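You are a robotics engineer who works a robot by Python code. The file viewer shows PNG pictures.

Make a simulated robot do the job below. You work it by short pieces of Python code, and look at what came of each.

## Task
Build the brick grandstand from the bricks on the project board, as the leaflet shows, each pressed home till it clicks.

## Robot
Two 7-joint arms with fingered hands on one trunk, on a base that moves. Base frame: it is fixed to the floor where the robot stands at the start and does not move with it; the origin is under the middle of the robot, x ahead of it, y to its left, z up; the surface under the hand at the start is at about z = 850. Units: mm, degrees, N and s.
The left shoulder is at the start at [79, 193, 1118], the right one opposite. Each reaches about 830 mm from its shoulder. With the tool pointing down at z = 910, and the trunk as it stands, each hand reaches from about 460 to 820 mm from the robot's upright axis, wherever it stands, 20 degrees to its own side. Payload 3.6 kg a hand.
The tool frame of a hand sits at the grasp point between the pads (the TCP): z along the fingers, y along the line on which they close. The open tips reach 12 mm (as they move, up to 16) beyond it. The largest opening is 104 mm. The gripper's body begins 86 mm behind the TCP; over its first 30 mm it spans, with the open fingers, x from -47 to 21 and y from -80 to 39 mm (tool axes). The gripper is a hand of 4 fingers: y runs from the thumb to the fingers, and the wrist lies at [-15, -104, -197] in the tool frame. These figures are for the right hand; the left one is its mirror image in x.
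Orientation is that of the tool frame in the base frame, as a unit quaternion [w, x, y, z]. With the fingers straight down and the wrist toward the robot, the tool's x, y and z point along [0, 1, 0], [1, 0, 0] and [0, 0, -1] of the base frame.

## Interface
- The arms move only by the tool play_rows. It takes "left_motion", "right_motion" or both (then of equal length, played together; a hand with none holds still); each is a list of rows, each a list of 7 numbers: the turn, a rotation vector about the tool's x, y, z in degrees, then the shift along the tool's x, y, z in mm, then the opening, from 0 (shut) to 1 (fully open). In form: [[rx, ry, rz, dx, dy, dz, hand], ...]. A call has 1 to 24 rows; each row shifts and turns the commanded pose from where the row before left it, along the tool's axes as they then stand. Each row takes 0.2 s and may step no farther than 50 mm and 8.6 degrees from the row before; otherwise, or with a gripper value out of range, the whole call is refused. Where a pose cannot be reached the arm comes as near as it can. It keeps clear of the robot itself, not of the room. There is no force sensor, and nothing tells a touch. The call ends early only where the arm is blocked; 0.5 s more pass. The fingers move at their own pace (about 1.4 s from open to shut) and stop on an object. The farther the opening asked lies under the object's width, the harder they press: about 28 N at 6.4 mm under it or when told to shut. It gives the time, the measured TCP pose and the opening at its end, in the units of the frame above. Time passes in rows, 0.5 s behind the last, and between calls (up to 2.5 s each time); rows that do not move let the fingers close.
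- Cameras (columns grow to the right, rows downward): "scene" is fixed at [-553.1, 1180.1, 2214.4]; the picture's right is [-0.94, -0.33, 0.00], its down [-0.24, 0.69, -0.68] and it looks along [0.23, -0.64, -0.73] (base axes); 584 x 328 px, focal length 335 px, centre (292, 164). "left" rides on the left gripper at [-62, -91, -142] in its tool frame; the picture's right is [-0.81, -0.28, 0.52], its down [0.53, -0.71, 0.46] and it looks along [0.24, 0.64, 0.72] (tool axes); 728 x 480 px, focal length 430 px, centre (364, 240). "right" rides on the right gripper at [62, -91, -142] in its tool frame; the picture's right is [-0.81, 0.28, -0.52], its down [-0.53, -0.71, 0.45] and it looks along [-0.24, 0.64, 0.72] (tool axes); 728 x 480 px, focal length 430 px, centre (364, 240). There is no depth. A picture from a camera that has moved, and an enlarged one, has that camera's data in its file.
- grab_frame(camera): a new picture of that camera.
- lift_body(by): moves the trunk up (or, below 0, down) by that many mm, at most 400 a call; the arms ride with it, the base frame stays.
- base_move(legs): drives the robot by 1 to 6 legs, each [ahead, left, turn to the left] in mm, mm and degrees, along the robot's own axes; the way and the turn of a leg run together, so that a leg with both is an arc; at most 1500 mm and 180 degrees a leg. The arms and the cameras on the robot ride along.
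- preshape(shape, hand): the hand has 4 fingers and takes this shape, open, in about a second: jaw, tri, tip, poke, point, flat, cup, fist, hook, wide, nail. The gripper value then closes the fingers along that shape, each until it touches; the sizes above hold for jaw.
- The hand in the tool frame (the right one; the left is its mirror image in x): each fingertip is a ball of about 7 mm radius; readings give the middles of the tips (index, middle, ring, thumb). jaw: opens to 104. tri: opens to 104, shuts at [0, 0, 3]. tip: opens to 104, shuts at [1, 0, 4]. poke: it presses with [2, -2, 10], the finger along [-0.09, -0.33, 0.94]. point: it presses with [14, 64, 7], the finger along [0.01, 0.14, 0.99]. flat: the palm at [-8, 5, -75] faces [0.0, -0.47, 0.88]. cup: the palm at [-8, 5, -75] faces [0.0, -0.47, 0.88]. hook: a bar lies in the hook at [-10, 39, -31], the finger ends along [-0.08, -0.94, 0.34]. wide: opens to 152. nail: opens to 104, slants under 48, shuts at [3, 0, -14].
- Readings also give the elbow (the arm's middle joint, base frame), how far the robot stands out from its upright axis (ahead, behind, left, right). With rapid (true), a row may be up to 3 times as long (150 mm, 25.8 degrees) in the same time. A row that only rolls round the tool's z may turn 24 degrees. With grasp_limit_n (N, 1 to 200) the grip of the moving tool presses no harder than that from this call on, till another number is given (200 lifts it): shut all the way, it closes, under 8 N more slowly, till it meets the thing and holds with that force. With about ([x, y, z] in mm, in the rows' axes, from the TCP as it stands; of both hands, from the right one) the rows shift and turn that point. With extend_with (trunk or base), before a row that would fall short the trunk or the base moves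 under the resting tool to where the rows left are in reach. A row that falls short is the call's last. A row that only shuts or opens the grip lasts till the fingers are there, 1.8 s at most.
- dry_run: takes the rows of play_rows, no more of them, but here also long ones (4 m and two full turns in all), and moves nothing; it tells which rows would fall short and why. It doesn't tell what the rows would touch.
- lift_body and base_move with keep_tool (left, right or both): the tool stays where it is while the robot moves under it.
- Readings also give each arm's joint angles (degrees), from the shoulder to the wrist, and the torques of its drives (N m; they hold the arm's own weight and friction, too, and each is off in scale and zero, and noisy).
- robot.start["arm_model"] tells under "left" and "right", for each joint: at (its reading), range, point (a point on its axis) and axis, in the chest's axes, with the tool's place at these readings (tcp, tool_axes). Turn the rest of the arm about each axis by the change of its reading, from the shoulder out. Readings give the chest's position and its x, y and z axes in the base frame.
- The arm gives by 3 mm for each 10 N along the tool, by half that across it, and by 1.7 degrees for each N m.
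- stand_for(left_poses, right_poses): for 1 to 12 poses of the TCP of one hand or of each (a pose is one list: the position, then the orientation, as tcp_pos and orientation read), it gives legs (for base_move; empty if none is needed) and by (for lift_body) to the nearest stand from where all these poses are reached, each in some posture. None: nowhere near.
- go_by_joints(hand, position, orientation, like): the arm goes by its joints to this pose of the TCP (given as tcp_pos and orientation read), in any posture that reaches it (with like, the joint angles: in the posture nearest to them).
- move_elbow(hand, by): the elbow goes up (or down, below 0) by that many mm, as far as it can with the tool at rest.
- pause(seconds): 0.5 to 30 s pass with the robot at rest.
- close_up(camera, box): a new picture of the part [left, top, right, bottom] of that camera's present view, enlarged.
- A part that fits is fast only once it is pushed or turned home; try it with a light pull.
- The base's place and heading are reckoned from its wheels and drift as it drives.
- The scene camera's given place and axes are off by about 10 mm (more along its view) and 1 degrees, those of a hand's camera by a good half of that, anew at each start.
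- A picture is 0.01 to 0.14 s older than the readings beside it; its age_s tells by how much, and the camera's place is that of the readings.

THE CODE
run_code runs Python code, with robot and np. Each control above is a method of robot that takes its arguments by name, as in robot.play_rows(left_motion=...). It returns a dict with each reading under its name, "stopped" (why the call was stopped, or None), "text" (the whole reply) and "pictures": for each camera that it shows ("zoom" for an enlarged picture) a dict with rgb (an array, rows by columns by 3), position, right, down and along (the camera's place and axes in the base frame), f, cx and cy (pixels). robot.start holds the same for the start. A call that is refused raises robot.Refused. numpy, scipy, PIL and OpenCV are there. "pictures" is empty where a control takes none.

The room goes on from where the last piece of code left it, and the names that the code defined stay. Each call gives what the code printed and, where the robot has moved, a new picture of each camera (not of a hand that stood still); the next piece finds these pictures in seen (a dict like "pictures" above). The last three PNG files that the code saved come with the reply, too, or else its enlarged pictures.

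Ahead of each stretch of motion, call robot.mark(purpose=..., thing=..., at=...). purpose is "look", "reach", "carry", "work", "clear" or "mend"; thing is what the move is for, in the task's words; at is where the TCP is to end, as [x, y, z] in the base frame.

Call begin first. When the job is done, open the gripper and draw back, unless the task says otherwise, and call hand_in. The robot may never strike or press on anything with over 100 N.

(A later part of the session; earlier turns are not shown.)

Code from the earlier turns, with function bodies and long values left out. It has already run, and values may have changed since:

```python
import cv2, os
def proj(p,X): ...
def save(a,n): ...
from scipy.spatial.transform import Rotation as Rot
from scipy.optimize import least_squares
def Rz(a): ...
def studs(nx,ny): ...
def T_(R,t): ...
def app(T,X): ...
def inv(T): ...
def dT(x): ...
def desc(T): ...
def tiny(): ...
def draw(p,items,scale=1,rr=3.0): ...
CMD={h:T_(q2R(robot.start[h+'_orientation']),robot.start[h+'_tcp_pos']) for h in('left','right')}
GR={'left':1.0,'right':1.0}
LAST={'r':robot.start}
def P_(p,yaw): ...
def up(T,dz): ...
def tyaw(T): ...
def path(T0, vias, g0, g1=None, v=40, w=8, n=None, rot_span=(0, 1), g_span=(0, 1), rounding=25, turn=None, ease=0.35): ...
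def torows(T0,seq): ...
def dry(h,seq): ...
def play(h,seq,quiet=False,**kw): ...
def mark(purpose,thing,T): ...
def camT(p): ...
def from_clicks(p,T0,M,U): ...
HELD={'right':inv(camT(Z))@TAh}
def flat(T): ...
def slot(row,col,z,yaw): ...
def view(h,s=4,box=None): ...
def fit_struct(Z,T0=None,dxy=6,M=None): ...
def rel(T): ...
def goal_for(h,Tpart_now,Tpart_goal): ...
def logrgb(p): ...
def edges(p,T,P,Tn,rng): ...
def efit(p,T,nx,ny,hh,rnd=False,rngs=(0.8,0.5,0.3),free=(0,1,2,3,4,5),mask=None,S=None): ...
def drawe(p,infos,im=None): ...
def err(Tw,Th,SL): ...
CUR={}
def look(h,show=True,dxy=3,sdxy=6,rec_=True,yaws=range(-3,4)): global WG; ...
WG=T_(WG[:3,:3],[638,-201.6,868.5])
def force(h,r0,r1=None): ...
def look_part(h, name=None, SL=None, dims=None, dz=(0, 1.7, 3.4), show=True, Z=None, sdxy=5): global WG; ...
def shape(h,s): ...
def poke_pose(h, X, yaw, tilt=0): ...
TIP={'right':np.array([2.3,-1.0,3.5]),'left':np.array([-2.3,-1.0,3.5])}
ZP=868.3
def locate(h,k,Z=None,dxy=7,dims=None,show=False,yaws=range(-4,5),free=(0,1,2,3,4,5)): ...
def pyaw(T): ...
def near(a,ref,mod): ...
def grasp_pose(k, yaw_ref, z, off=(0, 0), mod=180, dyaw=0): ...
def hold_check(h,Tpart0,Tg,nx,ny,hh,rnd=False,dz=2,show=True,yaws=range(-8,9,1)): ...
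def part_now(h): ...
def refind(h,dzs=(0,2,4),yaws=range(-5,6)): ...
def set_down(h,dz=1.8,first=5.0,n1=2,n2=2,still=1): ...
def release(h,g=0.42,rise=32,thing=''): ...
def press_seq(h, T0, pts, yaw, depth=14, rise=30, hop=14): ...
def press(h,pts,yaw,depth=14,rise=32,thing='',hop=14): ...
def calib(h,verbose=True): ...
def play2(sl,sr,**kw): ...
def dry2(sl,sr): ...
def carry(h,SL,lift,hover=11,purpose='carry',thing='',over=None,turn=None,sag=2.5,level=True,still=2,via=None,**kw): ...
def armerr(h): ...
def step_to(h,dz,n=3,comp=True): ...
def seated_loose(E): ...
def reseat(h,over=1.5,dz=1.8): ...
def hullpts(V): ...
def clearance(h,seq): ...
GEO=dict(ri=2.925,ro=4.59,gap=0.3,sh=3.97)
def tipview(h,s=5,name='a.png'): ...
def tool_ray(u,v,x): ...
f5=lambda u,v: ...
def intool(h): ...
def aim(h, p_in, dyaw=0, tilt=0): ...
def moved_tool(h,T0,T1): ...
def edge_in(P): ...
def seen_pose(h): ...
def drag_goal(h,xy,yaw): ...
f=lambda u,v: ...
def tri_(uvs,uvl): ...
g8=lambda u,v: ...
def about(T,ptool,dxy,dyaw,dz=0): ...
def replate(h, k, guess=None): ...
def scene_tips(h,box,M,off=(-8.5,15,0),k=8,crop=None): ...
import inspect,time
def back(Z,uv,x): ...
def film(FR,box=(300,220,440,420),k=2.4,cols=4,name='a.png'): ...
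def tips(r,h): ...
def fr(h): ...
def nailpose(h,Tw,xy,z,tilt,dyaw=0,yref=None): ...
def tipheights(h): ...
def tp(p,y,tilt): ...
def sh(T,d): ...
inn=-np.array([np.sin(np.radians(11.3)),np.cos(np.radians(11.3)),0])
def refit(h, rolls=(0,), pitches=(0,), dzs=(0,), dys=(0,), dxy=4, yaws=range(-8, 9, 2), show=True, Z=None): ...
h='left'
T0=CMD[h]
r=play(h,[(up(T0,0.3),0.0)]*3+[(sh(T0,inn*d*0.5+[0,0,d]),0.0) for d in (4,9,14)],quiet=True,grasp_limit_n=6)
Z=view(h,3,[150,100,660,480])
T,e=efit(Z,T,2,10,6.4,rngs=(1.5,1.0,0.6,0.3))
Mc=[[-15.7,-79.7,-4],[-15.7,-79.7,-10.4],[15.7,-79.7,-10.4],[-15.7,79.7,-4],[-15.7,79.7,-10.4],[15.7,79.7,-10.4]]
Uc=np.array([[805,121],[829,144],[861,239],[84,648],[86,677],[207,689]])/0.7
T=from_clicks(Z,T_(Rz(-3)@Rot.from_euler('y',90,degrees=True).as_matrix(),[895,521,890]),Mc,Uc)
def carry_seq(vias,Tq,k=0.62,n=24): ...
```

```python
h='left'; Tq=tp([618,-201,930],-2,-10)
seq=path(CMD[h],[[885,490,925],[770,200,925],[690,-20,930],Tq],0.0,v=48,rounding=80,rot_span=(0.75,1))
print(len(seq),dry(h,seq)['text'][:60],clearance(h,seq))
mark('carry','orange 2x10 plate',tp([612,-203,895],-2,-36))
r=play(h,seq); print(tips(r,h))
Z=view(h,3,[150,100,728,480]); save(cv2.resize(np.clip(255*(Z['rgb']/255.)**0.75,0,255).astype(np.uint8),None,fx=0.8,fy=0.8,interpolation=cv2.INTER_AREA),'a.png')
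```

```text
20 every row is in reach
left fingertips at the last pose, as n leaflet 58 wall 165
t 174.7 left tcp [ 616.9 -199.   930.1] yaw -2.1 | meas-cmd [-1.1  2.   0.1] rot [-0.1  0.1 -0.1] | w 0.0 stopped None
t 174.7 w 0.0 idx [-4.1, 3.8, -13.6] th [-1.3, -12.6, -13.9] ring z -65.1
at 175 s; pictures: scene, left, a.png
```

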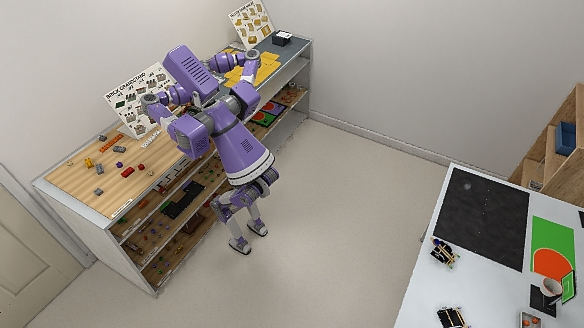

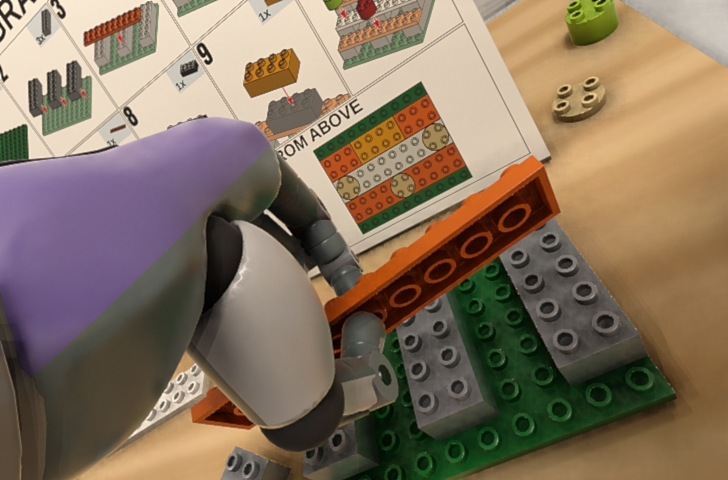

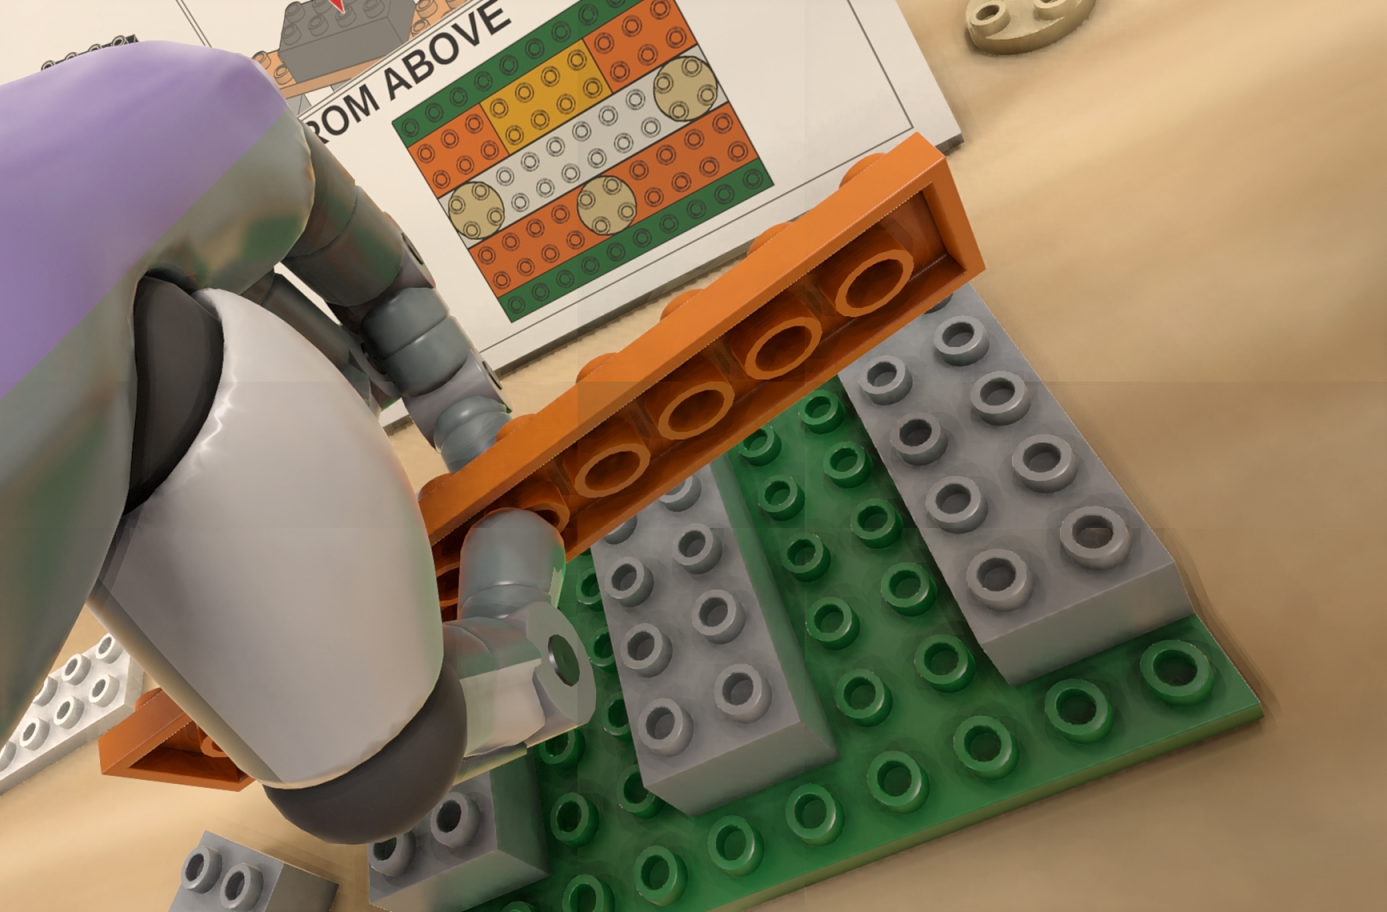

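```python
UG=dict(w=2.4,to=6.4,ti=4.7,tz=0.)
def under_contour(T,p,nx,ny,hh,rnd=False,G=None):
    G=G or UG; cam=app(inv(T),p['position']); P=[];Tn=[];K=[]
    a,b=nx*8-0.3,ny*8-0.3; zt=-3.97; zb=zt-hh
    th=np.linspace(0,2*np.pi,36,endpoint=False); c,s=np.cos(th),np.sin(th); z=0*th
    def line(A,B,k):
        A=np.array(A,float);B=np.array(B,float); L=np.linalg.norm(B-A); u=(B-A)/L; t=np.arange(0.8,L-0.7,0.9)
        P.append(A+t[:,None]*u); Tn.append(np.tile(u,(len(t),1))); K.extend([k]*len(t))
    def ring(m,r_,k,n=36,sel=None):
        th=np.linspace(0,2*np.pi,n,endpoint=False); c,s=np.cos(th),np.sin(th); v=np.ones(n,bool) if sel is None else sel(c,s)
        P.append((np.array(m)+r_*np.c_[c,s,0*c])[v]); Tn.append(np.c_[-s,c,0*c][v]); K.extend([k]*int(v.sum()))
    below=cam[2]<zb-15; above=cam[2]>15
    if rnd:
        face=lambda c,s:(c*cam[0]+s*cam[1])>a+10
        ring([0,0,zb],a,2,100,None if below else face); ring([0,0,zt],a,2,100,None if above else face)
        if below: ring([0,0,zb],a-G['w'],3,80)
    else:
        C=[[a,b],[-a,b],[-a,-b],[a,-b]]; vis=[cam[1]>b+12,cam[0]<-a-12,cam[1]<-b-12,cam[0]>a+12]
        for i in range(4):
            A,B=C[i],C[(i+1)%4]
            if below or vis[i]: line(A+[zb],B+[zb],2)
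            if above or vis[i]: line(A+[zt],B+[zt],2)
            if vis[i] or vis[i-1]: line(A+[zb],A+[zt],2)
            if below: line(list(A-np.sign(A)*G['w'])+[zb],list(B-np.sign(B)*G['w'])+[zb],3)
    if below:
        for j in range(ny-1): ring([0,(j-(ny-2)/2)*16,zb+G['tz']],G['to'],0); ring([0,(j-(ny-2)/2)*16,zb+G['tz']],G['ti'],1)
    for m in studs(nx,ny):
        if above: ring(m,4.59,5,28); ring(m,2.925,5,28)
        elif m[0]*cam[0]>0: ring(m,4.59,5,28,lambda c,s:(c*cam[0]+s*cam[1])>0.75*np.hypot(*cam[:2]))
    return np.vstack(P),np.vstack(Tn),np.array(K)
def ufit(p,T,nx,ny,hh,rnd=False,rngs=(1.0,0.7,0.5,0.3),geo=False):
    for rng in rngs:
        P,Tn,K=under_contour(T,p,nx,ny,hh,rnd); U,n,ok,k=edges(p,T,P,Tn,rng); P,U,n,K,Tn=P[ok],U[ok],n[ok],K[ok],Tn[ok]
        N=np.c_[Tn[:,1],-Tn[:,0],0*Tn[:,0]]
        def f(x):
            Q=P.copy()
            if geo:
                for j,kk in enumerate((0,1,3)): Q[K==kk]+=N[K==kk]*x[6+j]
                Q[K<2,2]+=x[9]
            return ((proj(p,app(T@dT(x[:6]),Q))-U)*n).sum(1)/k
        m=10 if geo else 6
        s=least_squares(f,np.zeros(m),loss='cauchy',f_scale=rng/5,x_scale=np.array([1,1,1,.03,.03,.03,1,1,1,1])[:m]); r=f(s.x); T=T@dT(s.x[:6])
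        if geo: UG['to']+=s.x[6]; UG['ti']+=s.x[7]; UG['w']-=s.x[8]; UG['tz']+=s.x[9]
    return T,dict(P=P,U=U,K=K,r=r,n=int((np.abs(r)<0.12).sum()))
Uc=np.array([[921,132],[947,155],[985,268],[100,742],[102,773],[246,790]])/0.8
T=from_clicks(Z,camT(Z)@HELD[h],Mc,Uc); print(rel(inv(camT(Z)@HELD[h])@T))
T,e=ufit(Z,T,2,10,6.4,rngs=(0.8,0.8,0.6,0.5,0.3,0.3),geo=True); print(UG,e['n']); HELD[h]=inv(camT(Z))@T; print(intool(h).round(2)); tipheights(h)
Tw,o,rr=fit_struct(Z,dxy=5); print(desc(Tw),len(o),rr.max()); WG=Tw
save(cv2.resize(drawe(Z,[e],np.clip(255*(draw(Z,[(Tw,[x[0] for x in o])])/255.)**0.75,0,255).astype(np.uint8)),None,fx=0.8,fy=0.8,interpolation=cv2.INTER_AREA),'a.png')
```

```text
d [ 0.45 -0.68  0.25] rot [-0.62  0.97  0.13]
{'w': np.float64(2.877194397441872), 'to': np.float64(6.502070408459054), 'ti': np.float64(4.692741255375949), 'tz': np.float64(-0.004344828163903965)} 842
[[-0.01  1.    0.08 -4.86]
 [ 0.05 -0.08  1.    3.19]
 [ 1.    0.01 -0.05 -9.23]
 [ 0.    0.    0.    1.  ]]
tips in part frame: idx [-4.3  0.7  0.9] thumb [ -5.5   4.7 -15.2]
pos [ 638.19 -207.96  868.78] yaw -6.09 tilt(x,y) [ 0.1  -0.08] 34 0.12446196859206851
at 175 s; pictures: a.png
```

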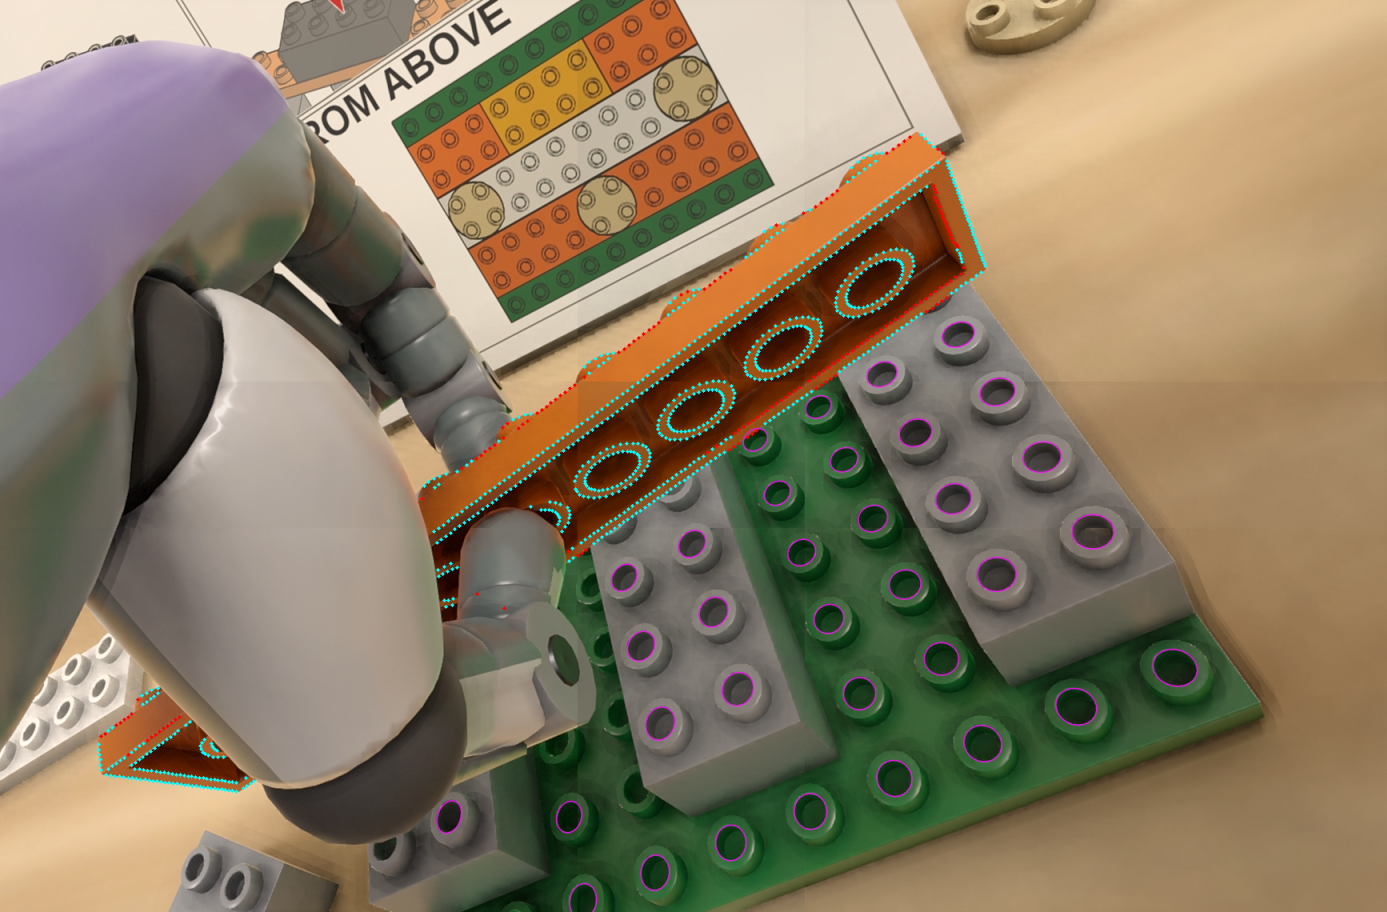

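```python
h='left'; SL=slot(1.5,4.5,25.6,0); CUR[h]=dict(name='O1',nx=2,ny=10,h=6.4,SL=SL,thing='orange 2x10 plate')
def hinge(SL,rho,dz,dx=0):
    # part rolled about its far bottom edge; dz: height of that edge over the stud tops beneath
    E=np.array([15.7,0,-10.4]); R=Rot.from_euler('y',rho,degrees=True).as_matrix()
    return SL@T_(np.eye(3),E+[dx,0,4+dz])@T_(R,[0,0,0])@T_(np.eye(3),-E)
def hinge_err(Tw,Th,SL):
    L=inv(SL)@inv(Tw)@Th; P=app(L,np.array([[15.7,72,-10.4],[15.7,0,-10.4],[15.7,-72,-10.4]]))-[15.7,0,-6.4]-np.array([[0,72,0],[0,0,0],[0,-72,0]])
    print('edge L/M/R (dx,dy,over studs)',P.round(1).tolist(),'roll %.1f'%np.degrees(np.arctan2(-L[2,0],L[2,2])))
    t=LAST['r'][h+'_fingertips']; X=inv(SL)@inv(Tw)@Th@inv(intool(h)); print('  thumb',(app(X,t[3])+[0,0,6.4]).round(1),'index',(app(X,t[0])+[0,0,6.4]).round(1))
Th=camT(Z)@HELD[h]; Tp=goal_for(h,Th,flat(WG)@hinge(SL,62,6)); print(Tp[:3,3],tyaw(Tp),np.degrees(np.arccos(-Tp[2,2])))
seq=path(CMD[h],[Tp],0.0,v=14,w=5); print(len(seq),dry(h,seq)['text'][:300])
mark('carry','orange 2x10 plate',up(Tp,-9)); r=play(h,seq)
def ulook(h,sdxy=5,show=True,rngs=(1.0,0.7,0.5,0.3)):
    global WG
    c=CUR[h]; Z=view(h,4,[150,100,728,480] if h=='left' else [0,100,578,480]); T0=camT(Z)@HELD[h]
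    Th,e=ufit(Z,T0,c['nx'],c['ny'],c['h'],c.get('rnd',False),rngs=rngs); HELD[h]=inv(camT(Z))@Th
    Tw,o,rr=fit_struct(Z,dxy=sdxy); WG=Tw; c['Th']=Th; c['Z']=Z
    print('plate',desc(Tw),len(o),rr.max().round(2),'| held n',e['n'],'slip',rel(inv(T0)@Th))
    if show: save(cv2.resize(drawe(Z,[e],np.clip(255*(draw(Z,[(Tw,[x[0] for x in o])])/255.)**0.75,0,255).astype(np.uint8)),None,fx=0.6,fy=0.6,interpolation=cv2.INTER_AREA),'a.png')
    else: tiny()
    return Tw,Th
Tw,Th=ulook(h); hinge_err(Tw,Th,SL); print(armerr(h))
```

```text
[ 625.33619352 -203.27753276  901.85643598] -10.898638851329347 25.343148866411227
4 every row is in reach
left fingertips at the last pose, as now bent (base frame): [[622.0, -206.0, 917.0], [599.0, -191.0, 955.0], [597.0, -174.0, 962.0], [608.0, -201.0, 911.0]]
t 175.9 left tcp [ 625.6 -202.5  903.7] yaw -10.7 | meas-cmd [0.3 0.8 1.8] rot [-0.3  0.1  0. ] | w 0.0 stopped None
plate pos [ 638.64 -210.09  868.5 ] yaw -6.13 tilt(x,y) [-0.12  0.  ] 27 0.21 | held n 817 slip d [-0.05  0.01  0.01] rot [-0.18  0.45 -0.31]
edge L/M/R (dx,dy,over studs) [[0.2, -0.4, 6.1], [0.4, -0.4, 7.0], [0.6, -0.4, 7.9]] roll 62.5
  thumb [ 2.1  4.6 23.3] index [16.9  0.6 29.9]
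[0.78118905 0.14031264 1.9006857 ]
at 176 s; pictures: scene, left, a.png
```

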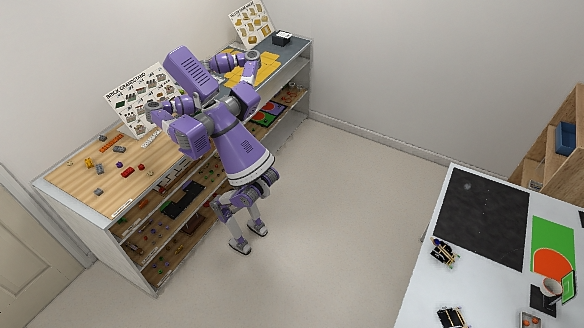

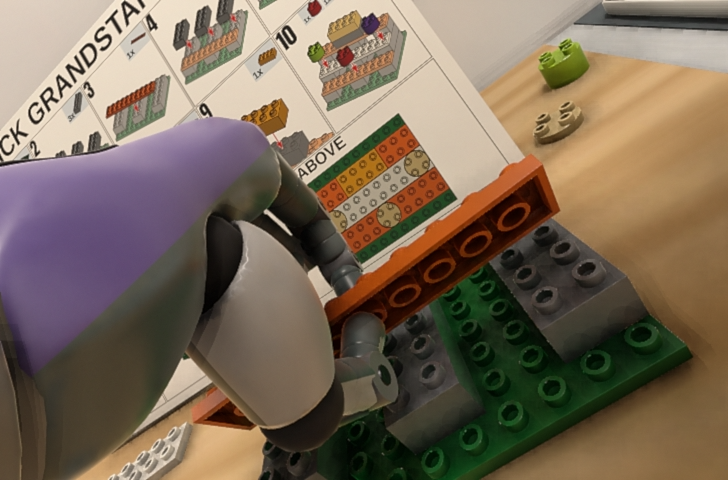

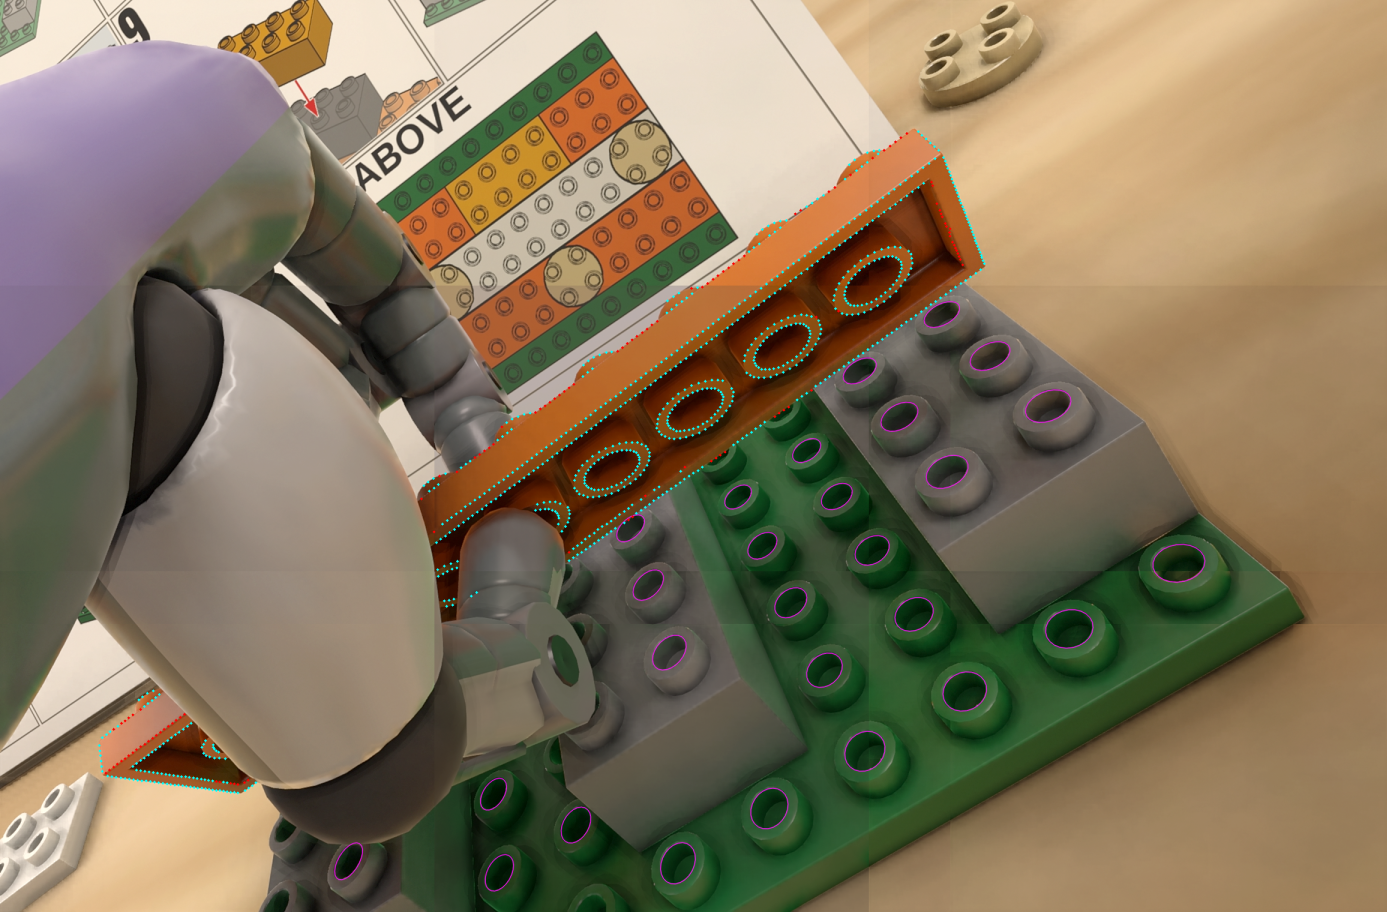

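```python
Tp=goal_for(h,Th,WG@hinge(SL,62,-1.8,-1.1)); r=play(h,path(CMD[h],[Tp],0.0,n=3))
Tw,Th=ulook(h); hinge_err(Tw,Th,SL); print(armerr(h))
```

```text
t 176.8 left tcp [ 623.5 -201.   894.9] yaw -11.2 | meas-cmd [-0.3  1.8  1.8] rot [-0.2  0.   0.2] | w 0.0 stopped None
plate pos [ 638.68 -210.3   867.48] yaw -6.09 tilt(x,y) [-0.02 -0.17] 23 0.16 | held n 825 slip d [ 0.09 -0.01  0.01] rot [-0.05  0.29 -0.07]
edge L/M/R (dx,dy,over studs) [[-1.5, 0.4, -1.0], [-1.4, 0.4, -0.9], [-1.3, 0.4, -0.8]] roll 62.1
  thumb [ 0.1  5.2 15.4] index [14.8  1.1 22.1]
[0.39295876 0.75258178 1.84645129]
at 177 s; pictures: scene, left, a.png
```

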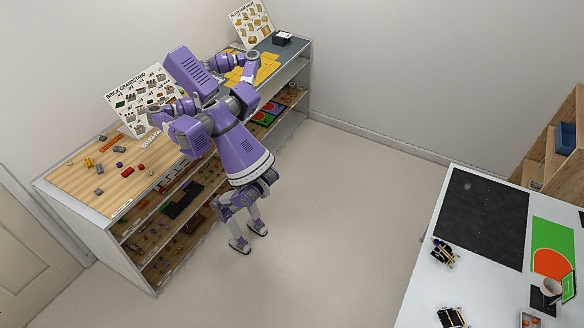

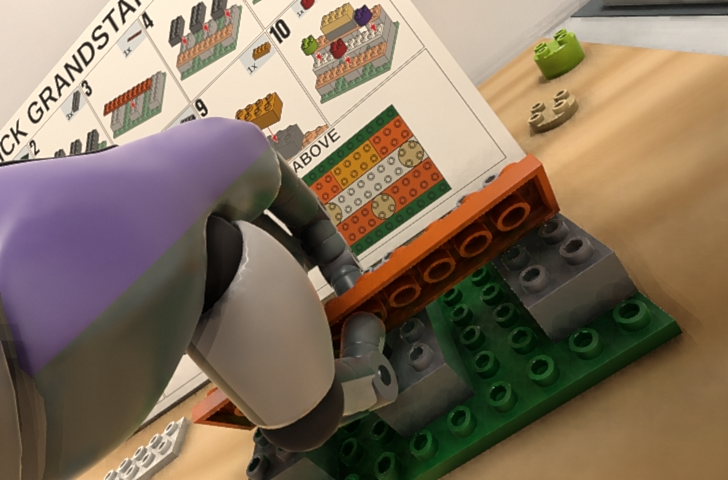

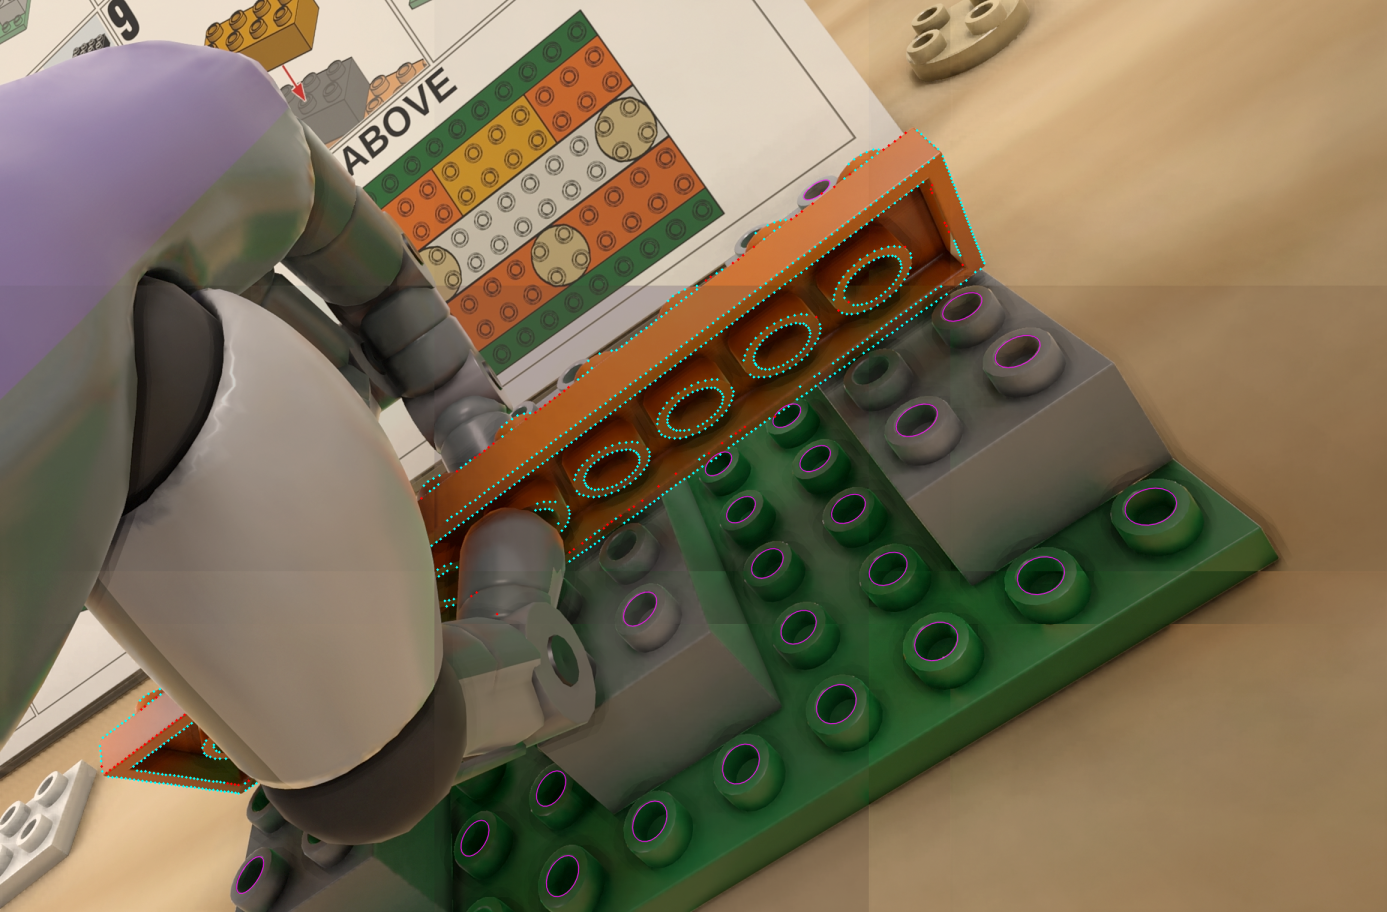

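```python
h='left'
def hinge_release(h,Tw,Th,SL,pts,pre=(0,0,-1.3),R=None):
    # thumb middle along pts (x, height over the studs, opening) in the frame of the part's place
    F=Tw@SL; Tt=Th@inv(intool(h)); X=inv(F)@Tt; t0=np.array(LAST['r'][h+'_fingertips'][3]); y0=app(X,t0)[1]+pre[1]
    T1=sh(CMD[h],F[:3,:3]@np.array(pre,float)); seq=[(T1,GR[h])]
    for x,z,g in pts:
        t=np.array([t0[0],-(8+52*g),-15.]); d=np.array([x,y0,z-6.4])-app(X,t)
        seq.append((sh(CMD[h],F[:3,:3]@d),g))
    return seq
seq=hinge_release(h,Tw,Th,SL,[(-0.5,14,0.12),(-5,13,0.2),(-11,12,0.3),(-17,11,0.4),(-21,8.3,0.4),(-24,5,0.4),(-29,4.5,0.4)],pre=(0.2,-0.4,-1.3))
print(np.array(torows(CMD[h],seq)).round(1)); print(dry(h,seq)['text'][:60])
mark('carry','orange 2x10 plate',seq[-1][0]); r=play(h,seq); print(tips(r,h))
Z=view(h,4,[150,100,728,480]); Tw,T=look_part(h,Z=Z,dz=(1.5,3,4))
```

```text
[[ 0.  -0.  -0.  -0.5 -0.4  1.2  0. ]
 [ 0.  -0.  -0.  -0.1  0.8  0.8  0.1]
 [ 0.  -0.  -0.  -0.3 -0.3 -1.1  0.2]
 [ 0.  -0.  -0.  -0.4 -0.6 -1.7  0.3]
 [ 0.  -0.  -0.  -0.4 -0.6 -1.7  0.4]
 [ 0.  -0.  -0.  -0.4 -4.8  0.7  0.4]
 [ 0.  -0.  -0.  -0.4 -4.1  1.7  0.4]
 [ 0.  -0.  -0.  -0.4 -4.7 -1.7  0.4]]
every row is in reach
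left fingertips at the last pose, as n
t 178.8 left tcp [ 609.1 -202.1  890.5] yaw -11.2 | meas-cmd [-0.5  0.9  2.2] rot [-0.4 -0.1  0. ] | w 41.8 stopped None
t 178.8 w 41.8 idx [-2.3, 28.2, -14.0] th [-0.8, -29.2, -15.0] ring z -54.9
plate pos [ 638.67 -210.56  869.79] yaw -6.19 tilt(x,y) [-0.04 -0.07] 26 0.13 | part n 222  ERR d [ 1.19 -0.34  3.3 ] rot [ 0.68 -1.58  1.  ]
at 179 s; pictures: scene, left, a.png
```

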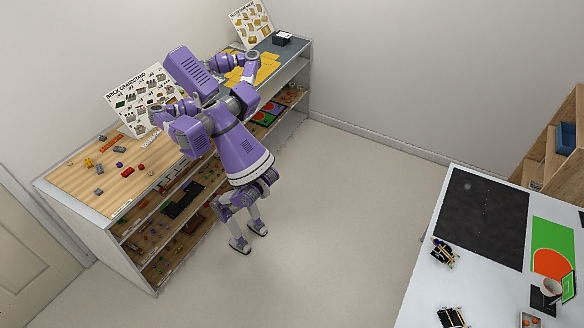

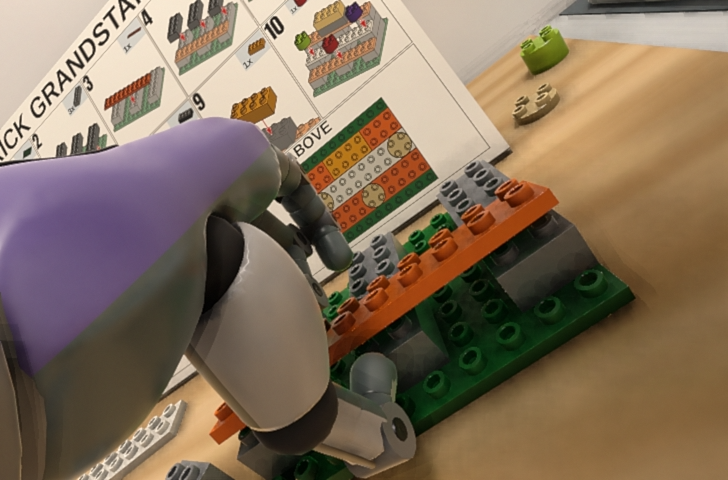

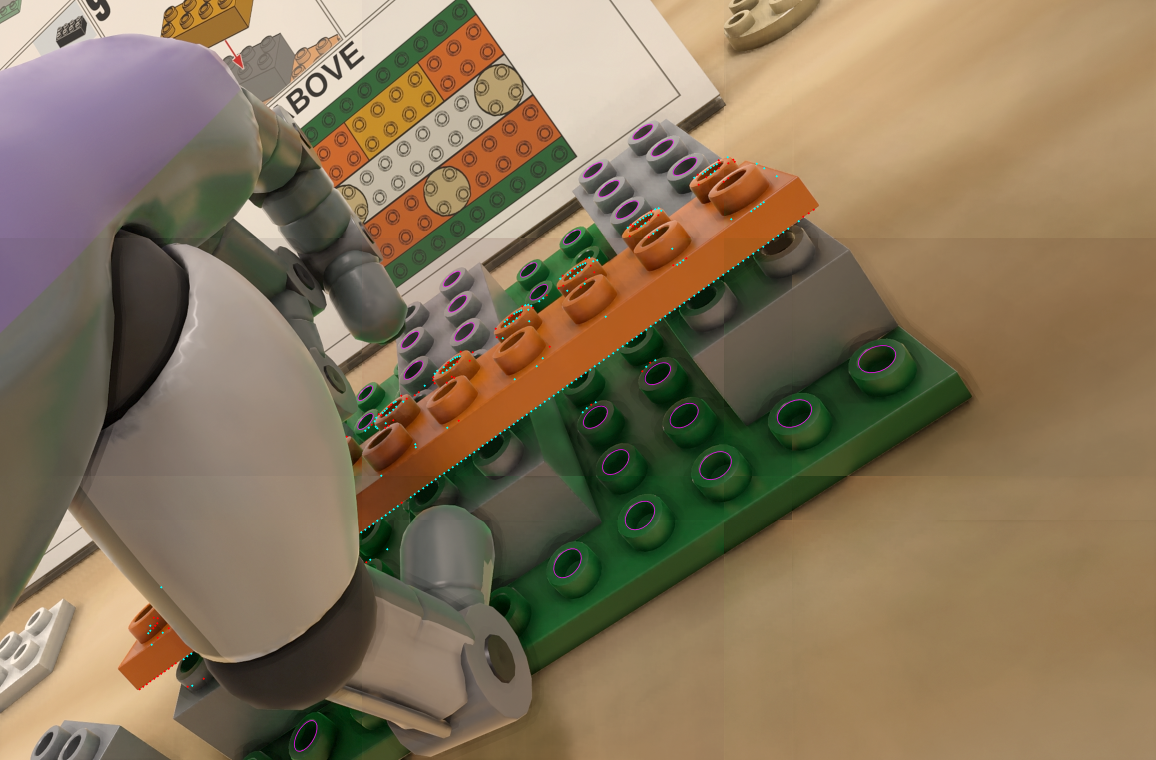

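```python
best=None
for rho in (10,14,18,22):
  for dz in (-4,-2.5):
    for dx in (-0.7,0.7):
      T,e=ufit(Z,WG@hinge(SL,rho,dz,dx),2,10,6.4,rngs=(1.0,0.7,0.5,0.3))
      if best is None or e['n']>best[1]['n']: best=(T,e)
T,e=best; print(e['n']); HELD[h]=inv(camT(Z))@T; hinge_err(WG,T,SL); print(rel(err(WG,T,SL)))
save(cv2.resize(drawe(Z,[e]),None,fx=0.6,fy=0.6,interpolation=cv2.INTER_AREA),'a.png')
Zr=view('right',3); save(cv2.resize(np.clip(255*(Zr['rgb']/255.)**0.75,0,255).astype(np.uint8),None,fx=0.7,fy=0.7,interpolation=cv2.INTER_AREA),'b.png')
```

```text
627
edge L/M/R (dx,dy,over studs) [[0.2, 0.1, -2.3], [0.1, 0.1, -2.2], [-0.1, 0.1, -2.2]] roll 14.2
  thumb [-29.7   4.7   3.2] index [22.2 -1.3 27.2]
d [3.12 0.18 5.31] rot [-0.   14.24 -0.14]
at 179 s; pictures: a.png, b.png
```

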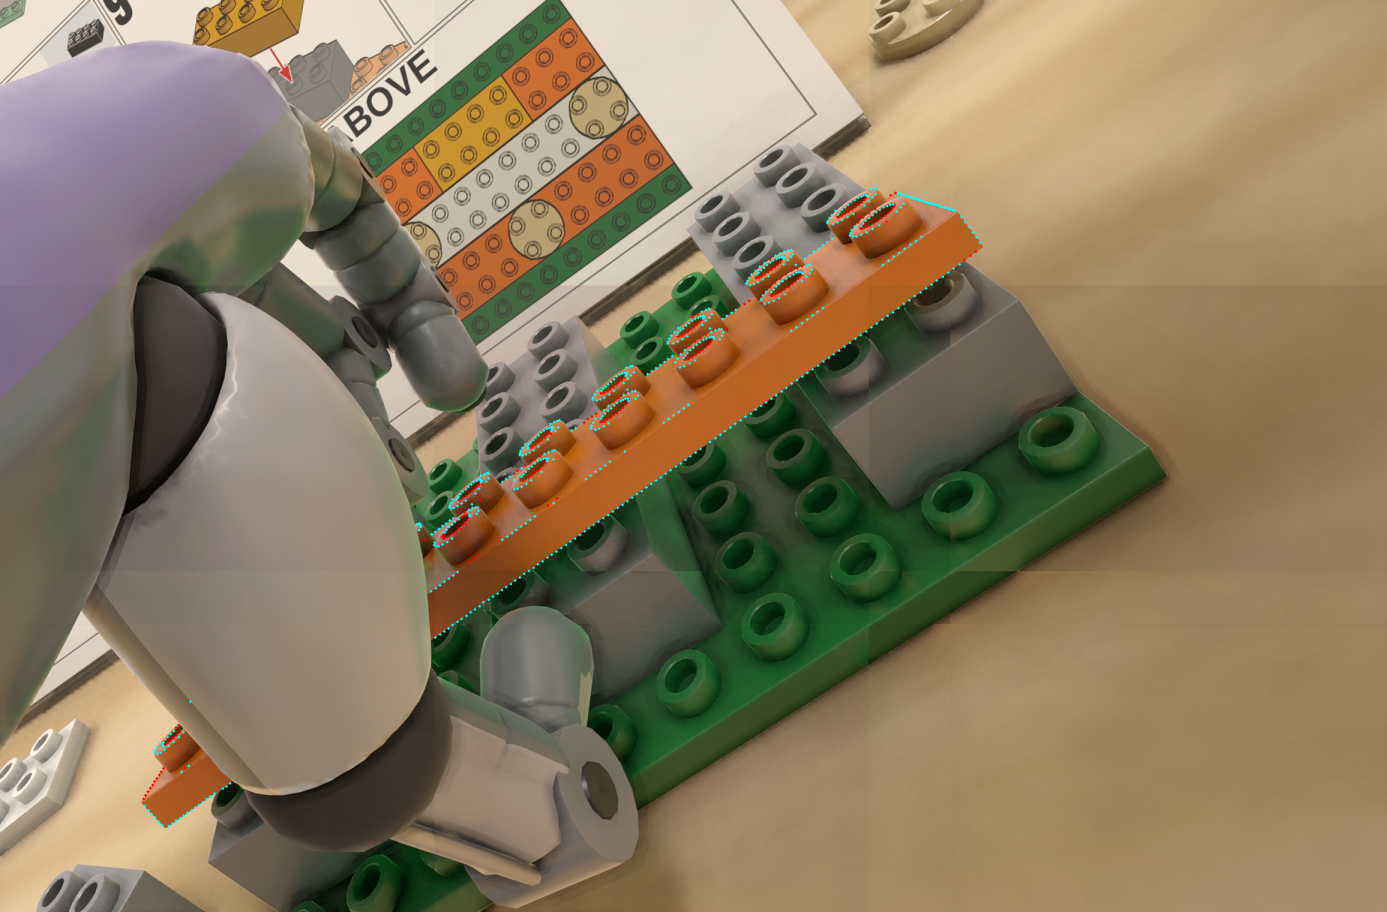

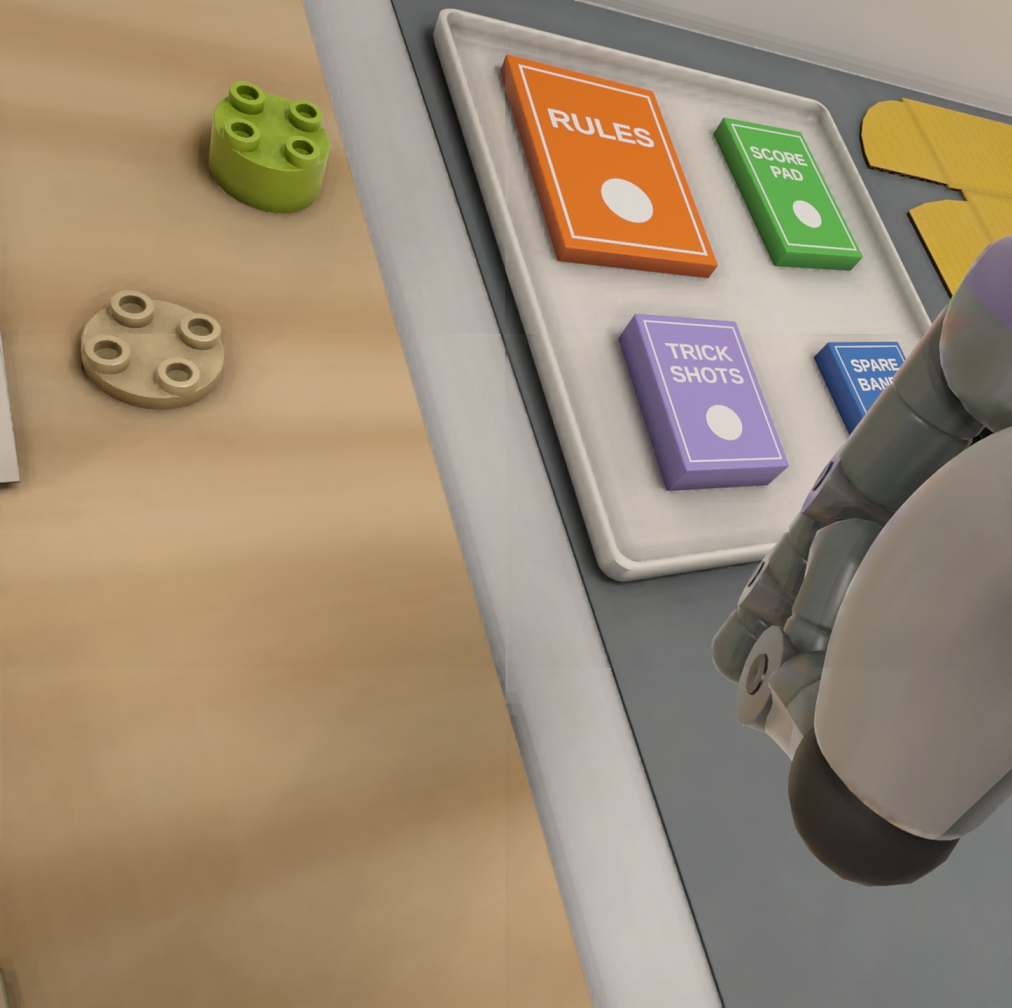

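```python
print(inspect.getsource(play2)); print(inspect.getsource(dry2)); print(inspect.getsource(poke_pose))
CUR['right']=dict(CUR['left'])
TgF,TpF=grasp_pose('F',-81,872.5,off=(6,0)); print(TgF[:3,3],tyaw(TgF))
W=flat(WG); W[2,3]=ZP
Tpk=poke_pose('right',app(W,SL[:3,3])+[0,0,2.85],-55)
T0=CMD['left']
sl=path(T0,[sh(T0,[-6,0,45])[:3,3],[690,30,950],up(TgF,50)],0.4,v=45,rounding=50,rot_span=(0.1,0.9))
sr0=path(CMD['right'],[up(Tpk,34)],1.0,v=35)
n=len(sl); sr=[(CMD['right'],GR['right'])]*(n-len(sr0))+sr0
print(n,len(sr0),dry2(sl,sr)['text'][:300],clearance('left',sl))
```

```text
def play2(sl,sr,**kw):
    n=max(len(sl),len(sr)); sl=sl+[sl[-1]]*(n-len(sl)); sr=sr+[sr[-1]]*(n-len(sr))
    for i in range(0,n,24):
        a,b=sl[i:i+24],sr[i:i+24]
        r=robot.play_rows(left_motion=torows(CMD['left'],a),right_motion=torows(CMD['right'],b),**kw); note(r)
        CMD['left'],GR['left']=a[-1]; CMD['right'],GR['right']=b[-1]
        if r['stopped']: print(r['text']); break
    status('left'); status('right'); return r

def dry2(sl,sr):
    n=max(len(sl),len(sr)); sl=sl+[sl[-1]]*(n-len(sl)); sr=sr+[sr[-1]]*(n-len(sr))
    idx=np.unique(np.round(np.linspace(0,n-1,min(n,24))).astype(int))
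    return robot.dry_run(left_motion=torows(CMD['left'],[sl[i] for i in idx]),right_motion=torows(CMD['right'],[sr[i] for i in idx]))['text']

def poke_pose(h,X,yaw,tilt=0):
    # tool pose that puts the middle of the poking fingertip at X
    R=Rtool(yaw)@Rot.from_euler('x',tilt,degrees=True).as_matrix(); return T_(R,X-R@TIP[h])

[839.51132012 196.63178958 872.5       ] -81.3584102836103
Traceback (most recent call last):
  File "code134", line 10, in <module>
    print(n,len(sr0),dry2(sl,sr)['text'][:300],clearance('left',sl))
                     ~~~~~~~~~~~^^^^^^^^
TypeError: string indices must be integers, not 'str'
at 179 s; pictures: scene
```

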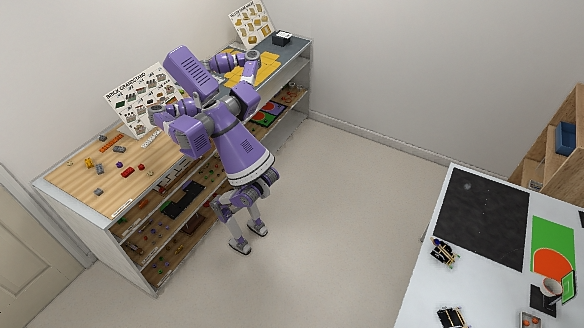

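```python
print(n,len(sr0),dry2(sl,sr)[:500],clearance('left',sl))
for T_k,g in sl[::2]: print(T_k[:3,3].round(0),round(tyaw(T_k)),clearance('left',[(T_k,g)]))
```

```text
14 7 every row is in reach
left fingertips at the last pose, as now bent (base frame): [[842.0, 170.0, 939.0], [847.0, 203.0, 973.0], [863.0, 208.0, 980.0], [834.0, 226.0, 940.0]]
right fingertips at the last pose, as now bent (base frame): [[608.0, -209.0, 932.0], [597.0, -211.0, 982.0], [582.0, -218.0, 991.0], [609.0, -203.0, 976.0]] leaflet 33 wall 163
[ 607. -203.  909.] -11 leaflet 108 wall 325
[ 625. -145.  937.] -22 leaflet 114 wall 316
[655. -65. 943.] -35 leaflet 103 wall 297
[686.  14. 948.] -47 leaflet 91 wall 278
[737.  82. 941.] -59 leaflet 58 wall 240
[792. 144. 931.] -71 leaflet 33 wall 198
[830. 186. 924.] -81 leaflet 51 wall 170
at 179 s; pictures: scene
```

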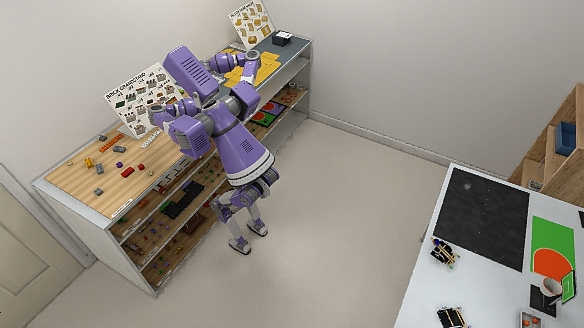

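```python
sl=path(T0,[sh(T0,[-6,0,45])[:3,3],[700,85,950],up(TgF,50)],0.4,v=45,rounding=50,rot_span=(0.1,0.9))
n=len(sl); sr=[(CMD['right'],GR['right'])]*(n-len(sr0))+sr0
t=dry2(sl,sr); print(t[:40],clearance('left',sl)); assert t.startswith('every')
mark('reach','orange 2x10 plate',up(Tpk,34))
r=play2(sl,sr,grasp_limit_n=200)
h='right'; Z=view(h,4,[0,60,560,480]); Tw,o,rr=fit_struct(Z,dxy=6); WG=Tw
T,e=ufit(Z,WG@hinge(SL,14.2,-2.2,0.1),2,10,6.4); HELD[h]=inv(camT(Z))@T; print(desc(WG),len(o),e['n']); hinge_err(WG,T,SL); print(armerr(h))
save(cv2.resize(drawe(Z,[e]),None,fx=0.55,fy=0.55,interpolation=cv2.INTER_AREA),'a.png')
```

```text
every row is in reach
left fingertips at leaflet 44 wall 163
t 182.2 left tcp [838.5 198.5 924.4] yaw -81.5 | meas-cmd [-1.   1.9  1.9] rot [-0.1  0.1 -0.2] | w 41.8 stopped None
t 182.2 right tcp [ 606.6 -210.9  930.7] yaw -55.1 | meas-cmd [ 1.1 -1.6 -3.5] rot [ 0.1  0.1 -0.1] | w 0.0 stopped None
pos [ 637.68 -207.87  867.67] yaw -6.16 tilt(x,y) [-0.01 -0.04] 42 918
edge L/M/R (dx,dy,over studs) [[-0.2, 0.2, -1.8], [-0.2, 0.2, -2.0], [-0.2, 0.2, -2.2]] roll 14.4
  thumb [ 2.4 -0.9 84.4] index [ 2.2 -5.7 41.1]
[ 0.39900891 -1.67502511 -3.56605576]
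at 182 s; pictures: scene, right, left, a.png
```

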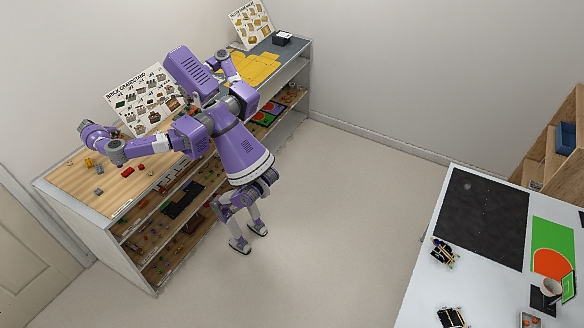

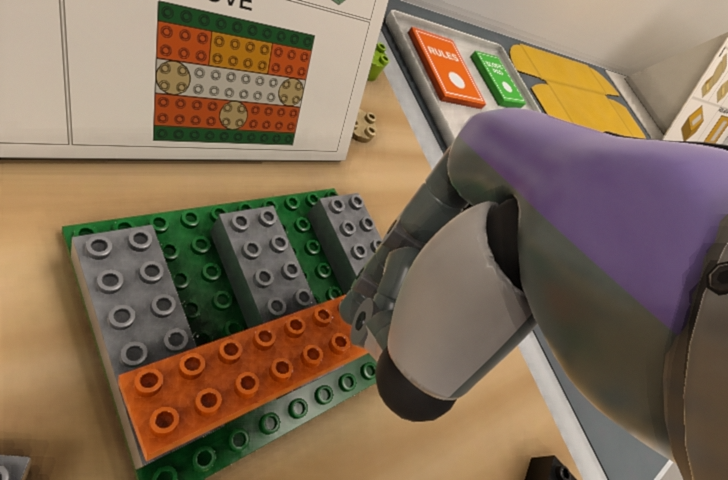

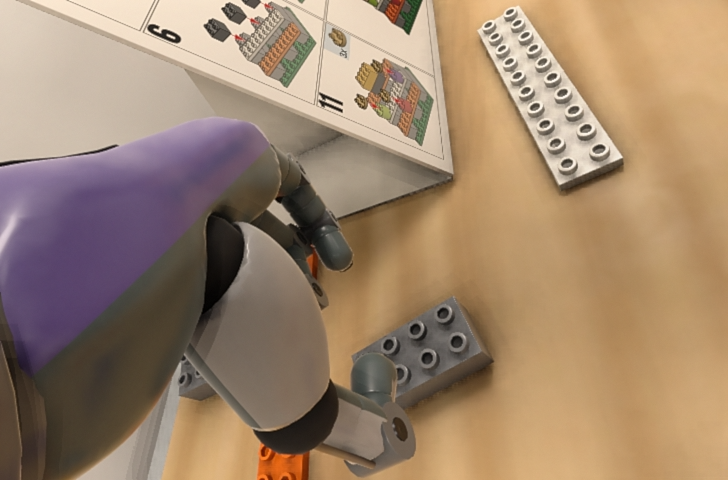

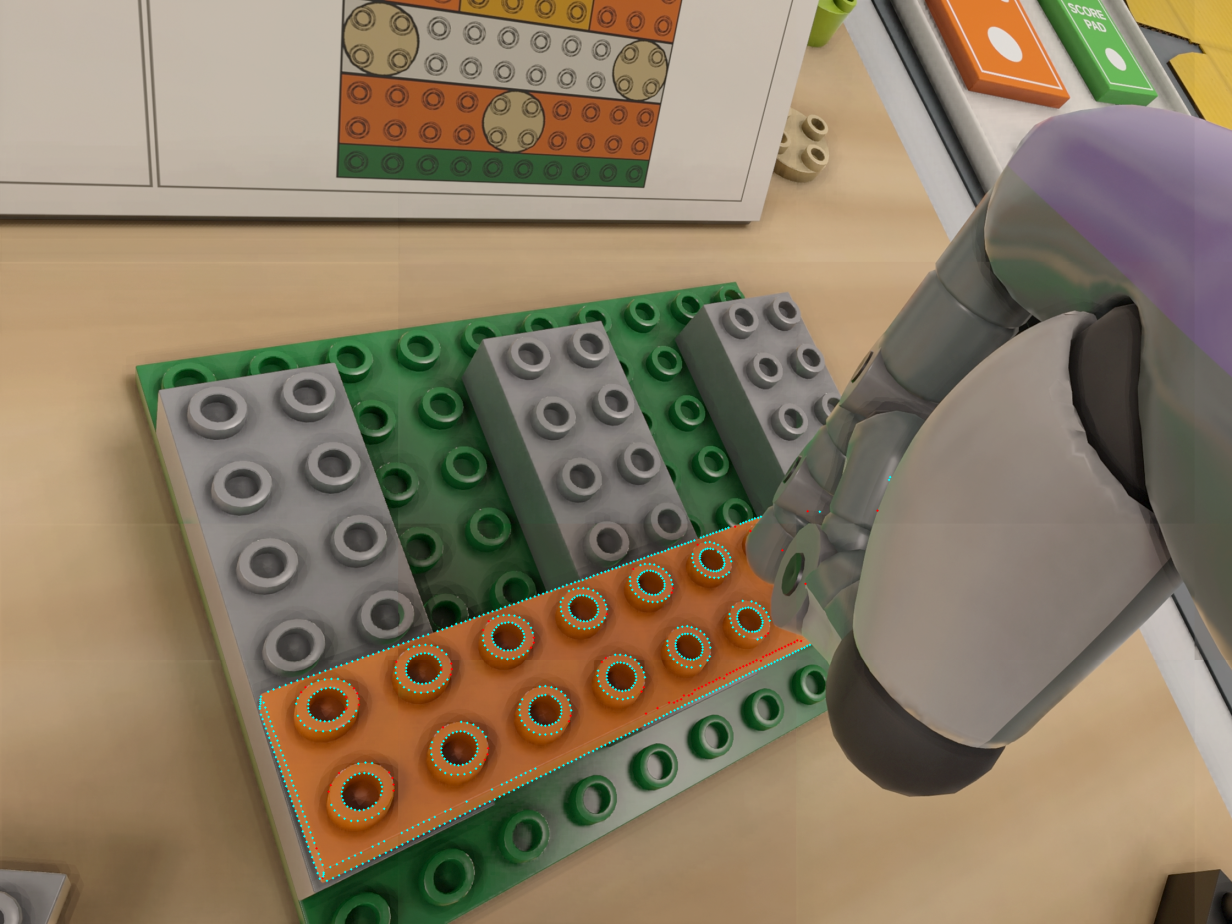

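```python
h='right'; print(TIP)
press(h,[SL[:3,3]],-55,14,thing='orange 2x10 plate')
Z=view(h,4,[0,60,560,480]); Tw,T=look_part(h,Z=Z,dz=(0,1.7,3.4))
```

```text
{'right': array([ 2.3, -1. ,  3.5]), 'left': array([-2.3, -1. ,  3.5])}
t 184.1 right tcp [ 607.  -208.1  901. ] yaw -55.3 | meas-cmd [ 2.4 -1.5 14.8] rot [-0.5 -1.1 -0.3] | w 0.0 stopped None
F [  0.4 -10.   32.9] [3.2, -2.0, 1.6]
plate pos [ 637.87 -208.21  869.12] yaw -6.22 tilt(x,y) [-0.03 -0.02] 43 0.28 | part n 829  ERR d [1.24 0.13 2.07] rot [ 0.11  7.52 -0.  ]
at 185 s; pictures: scene, right, a.png
```

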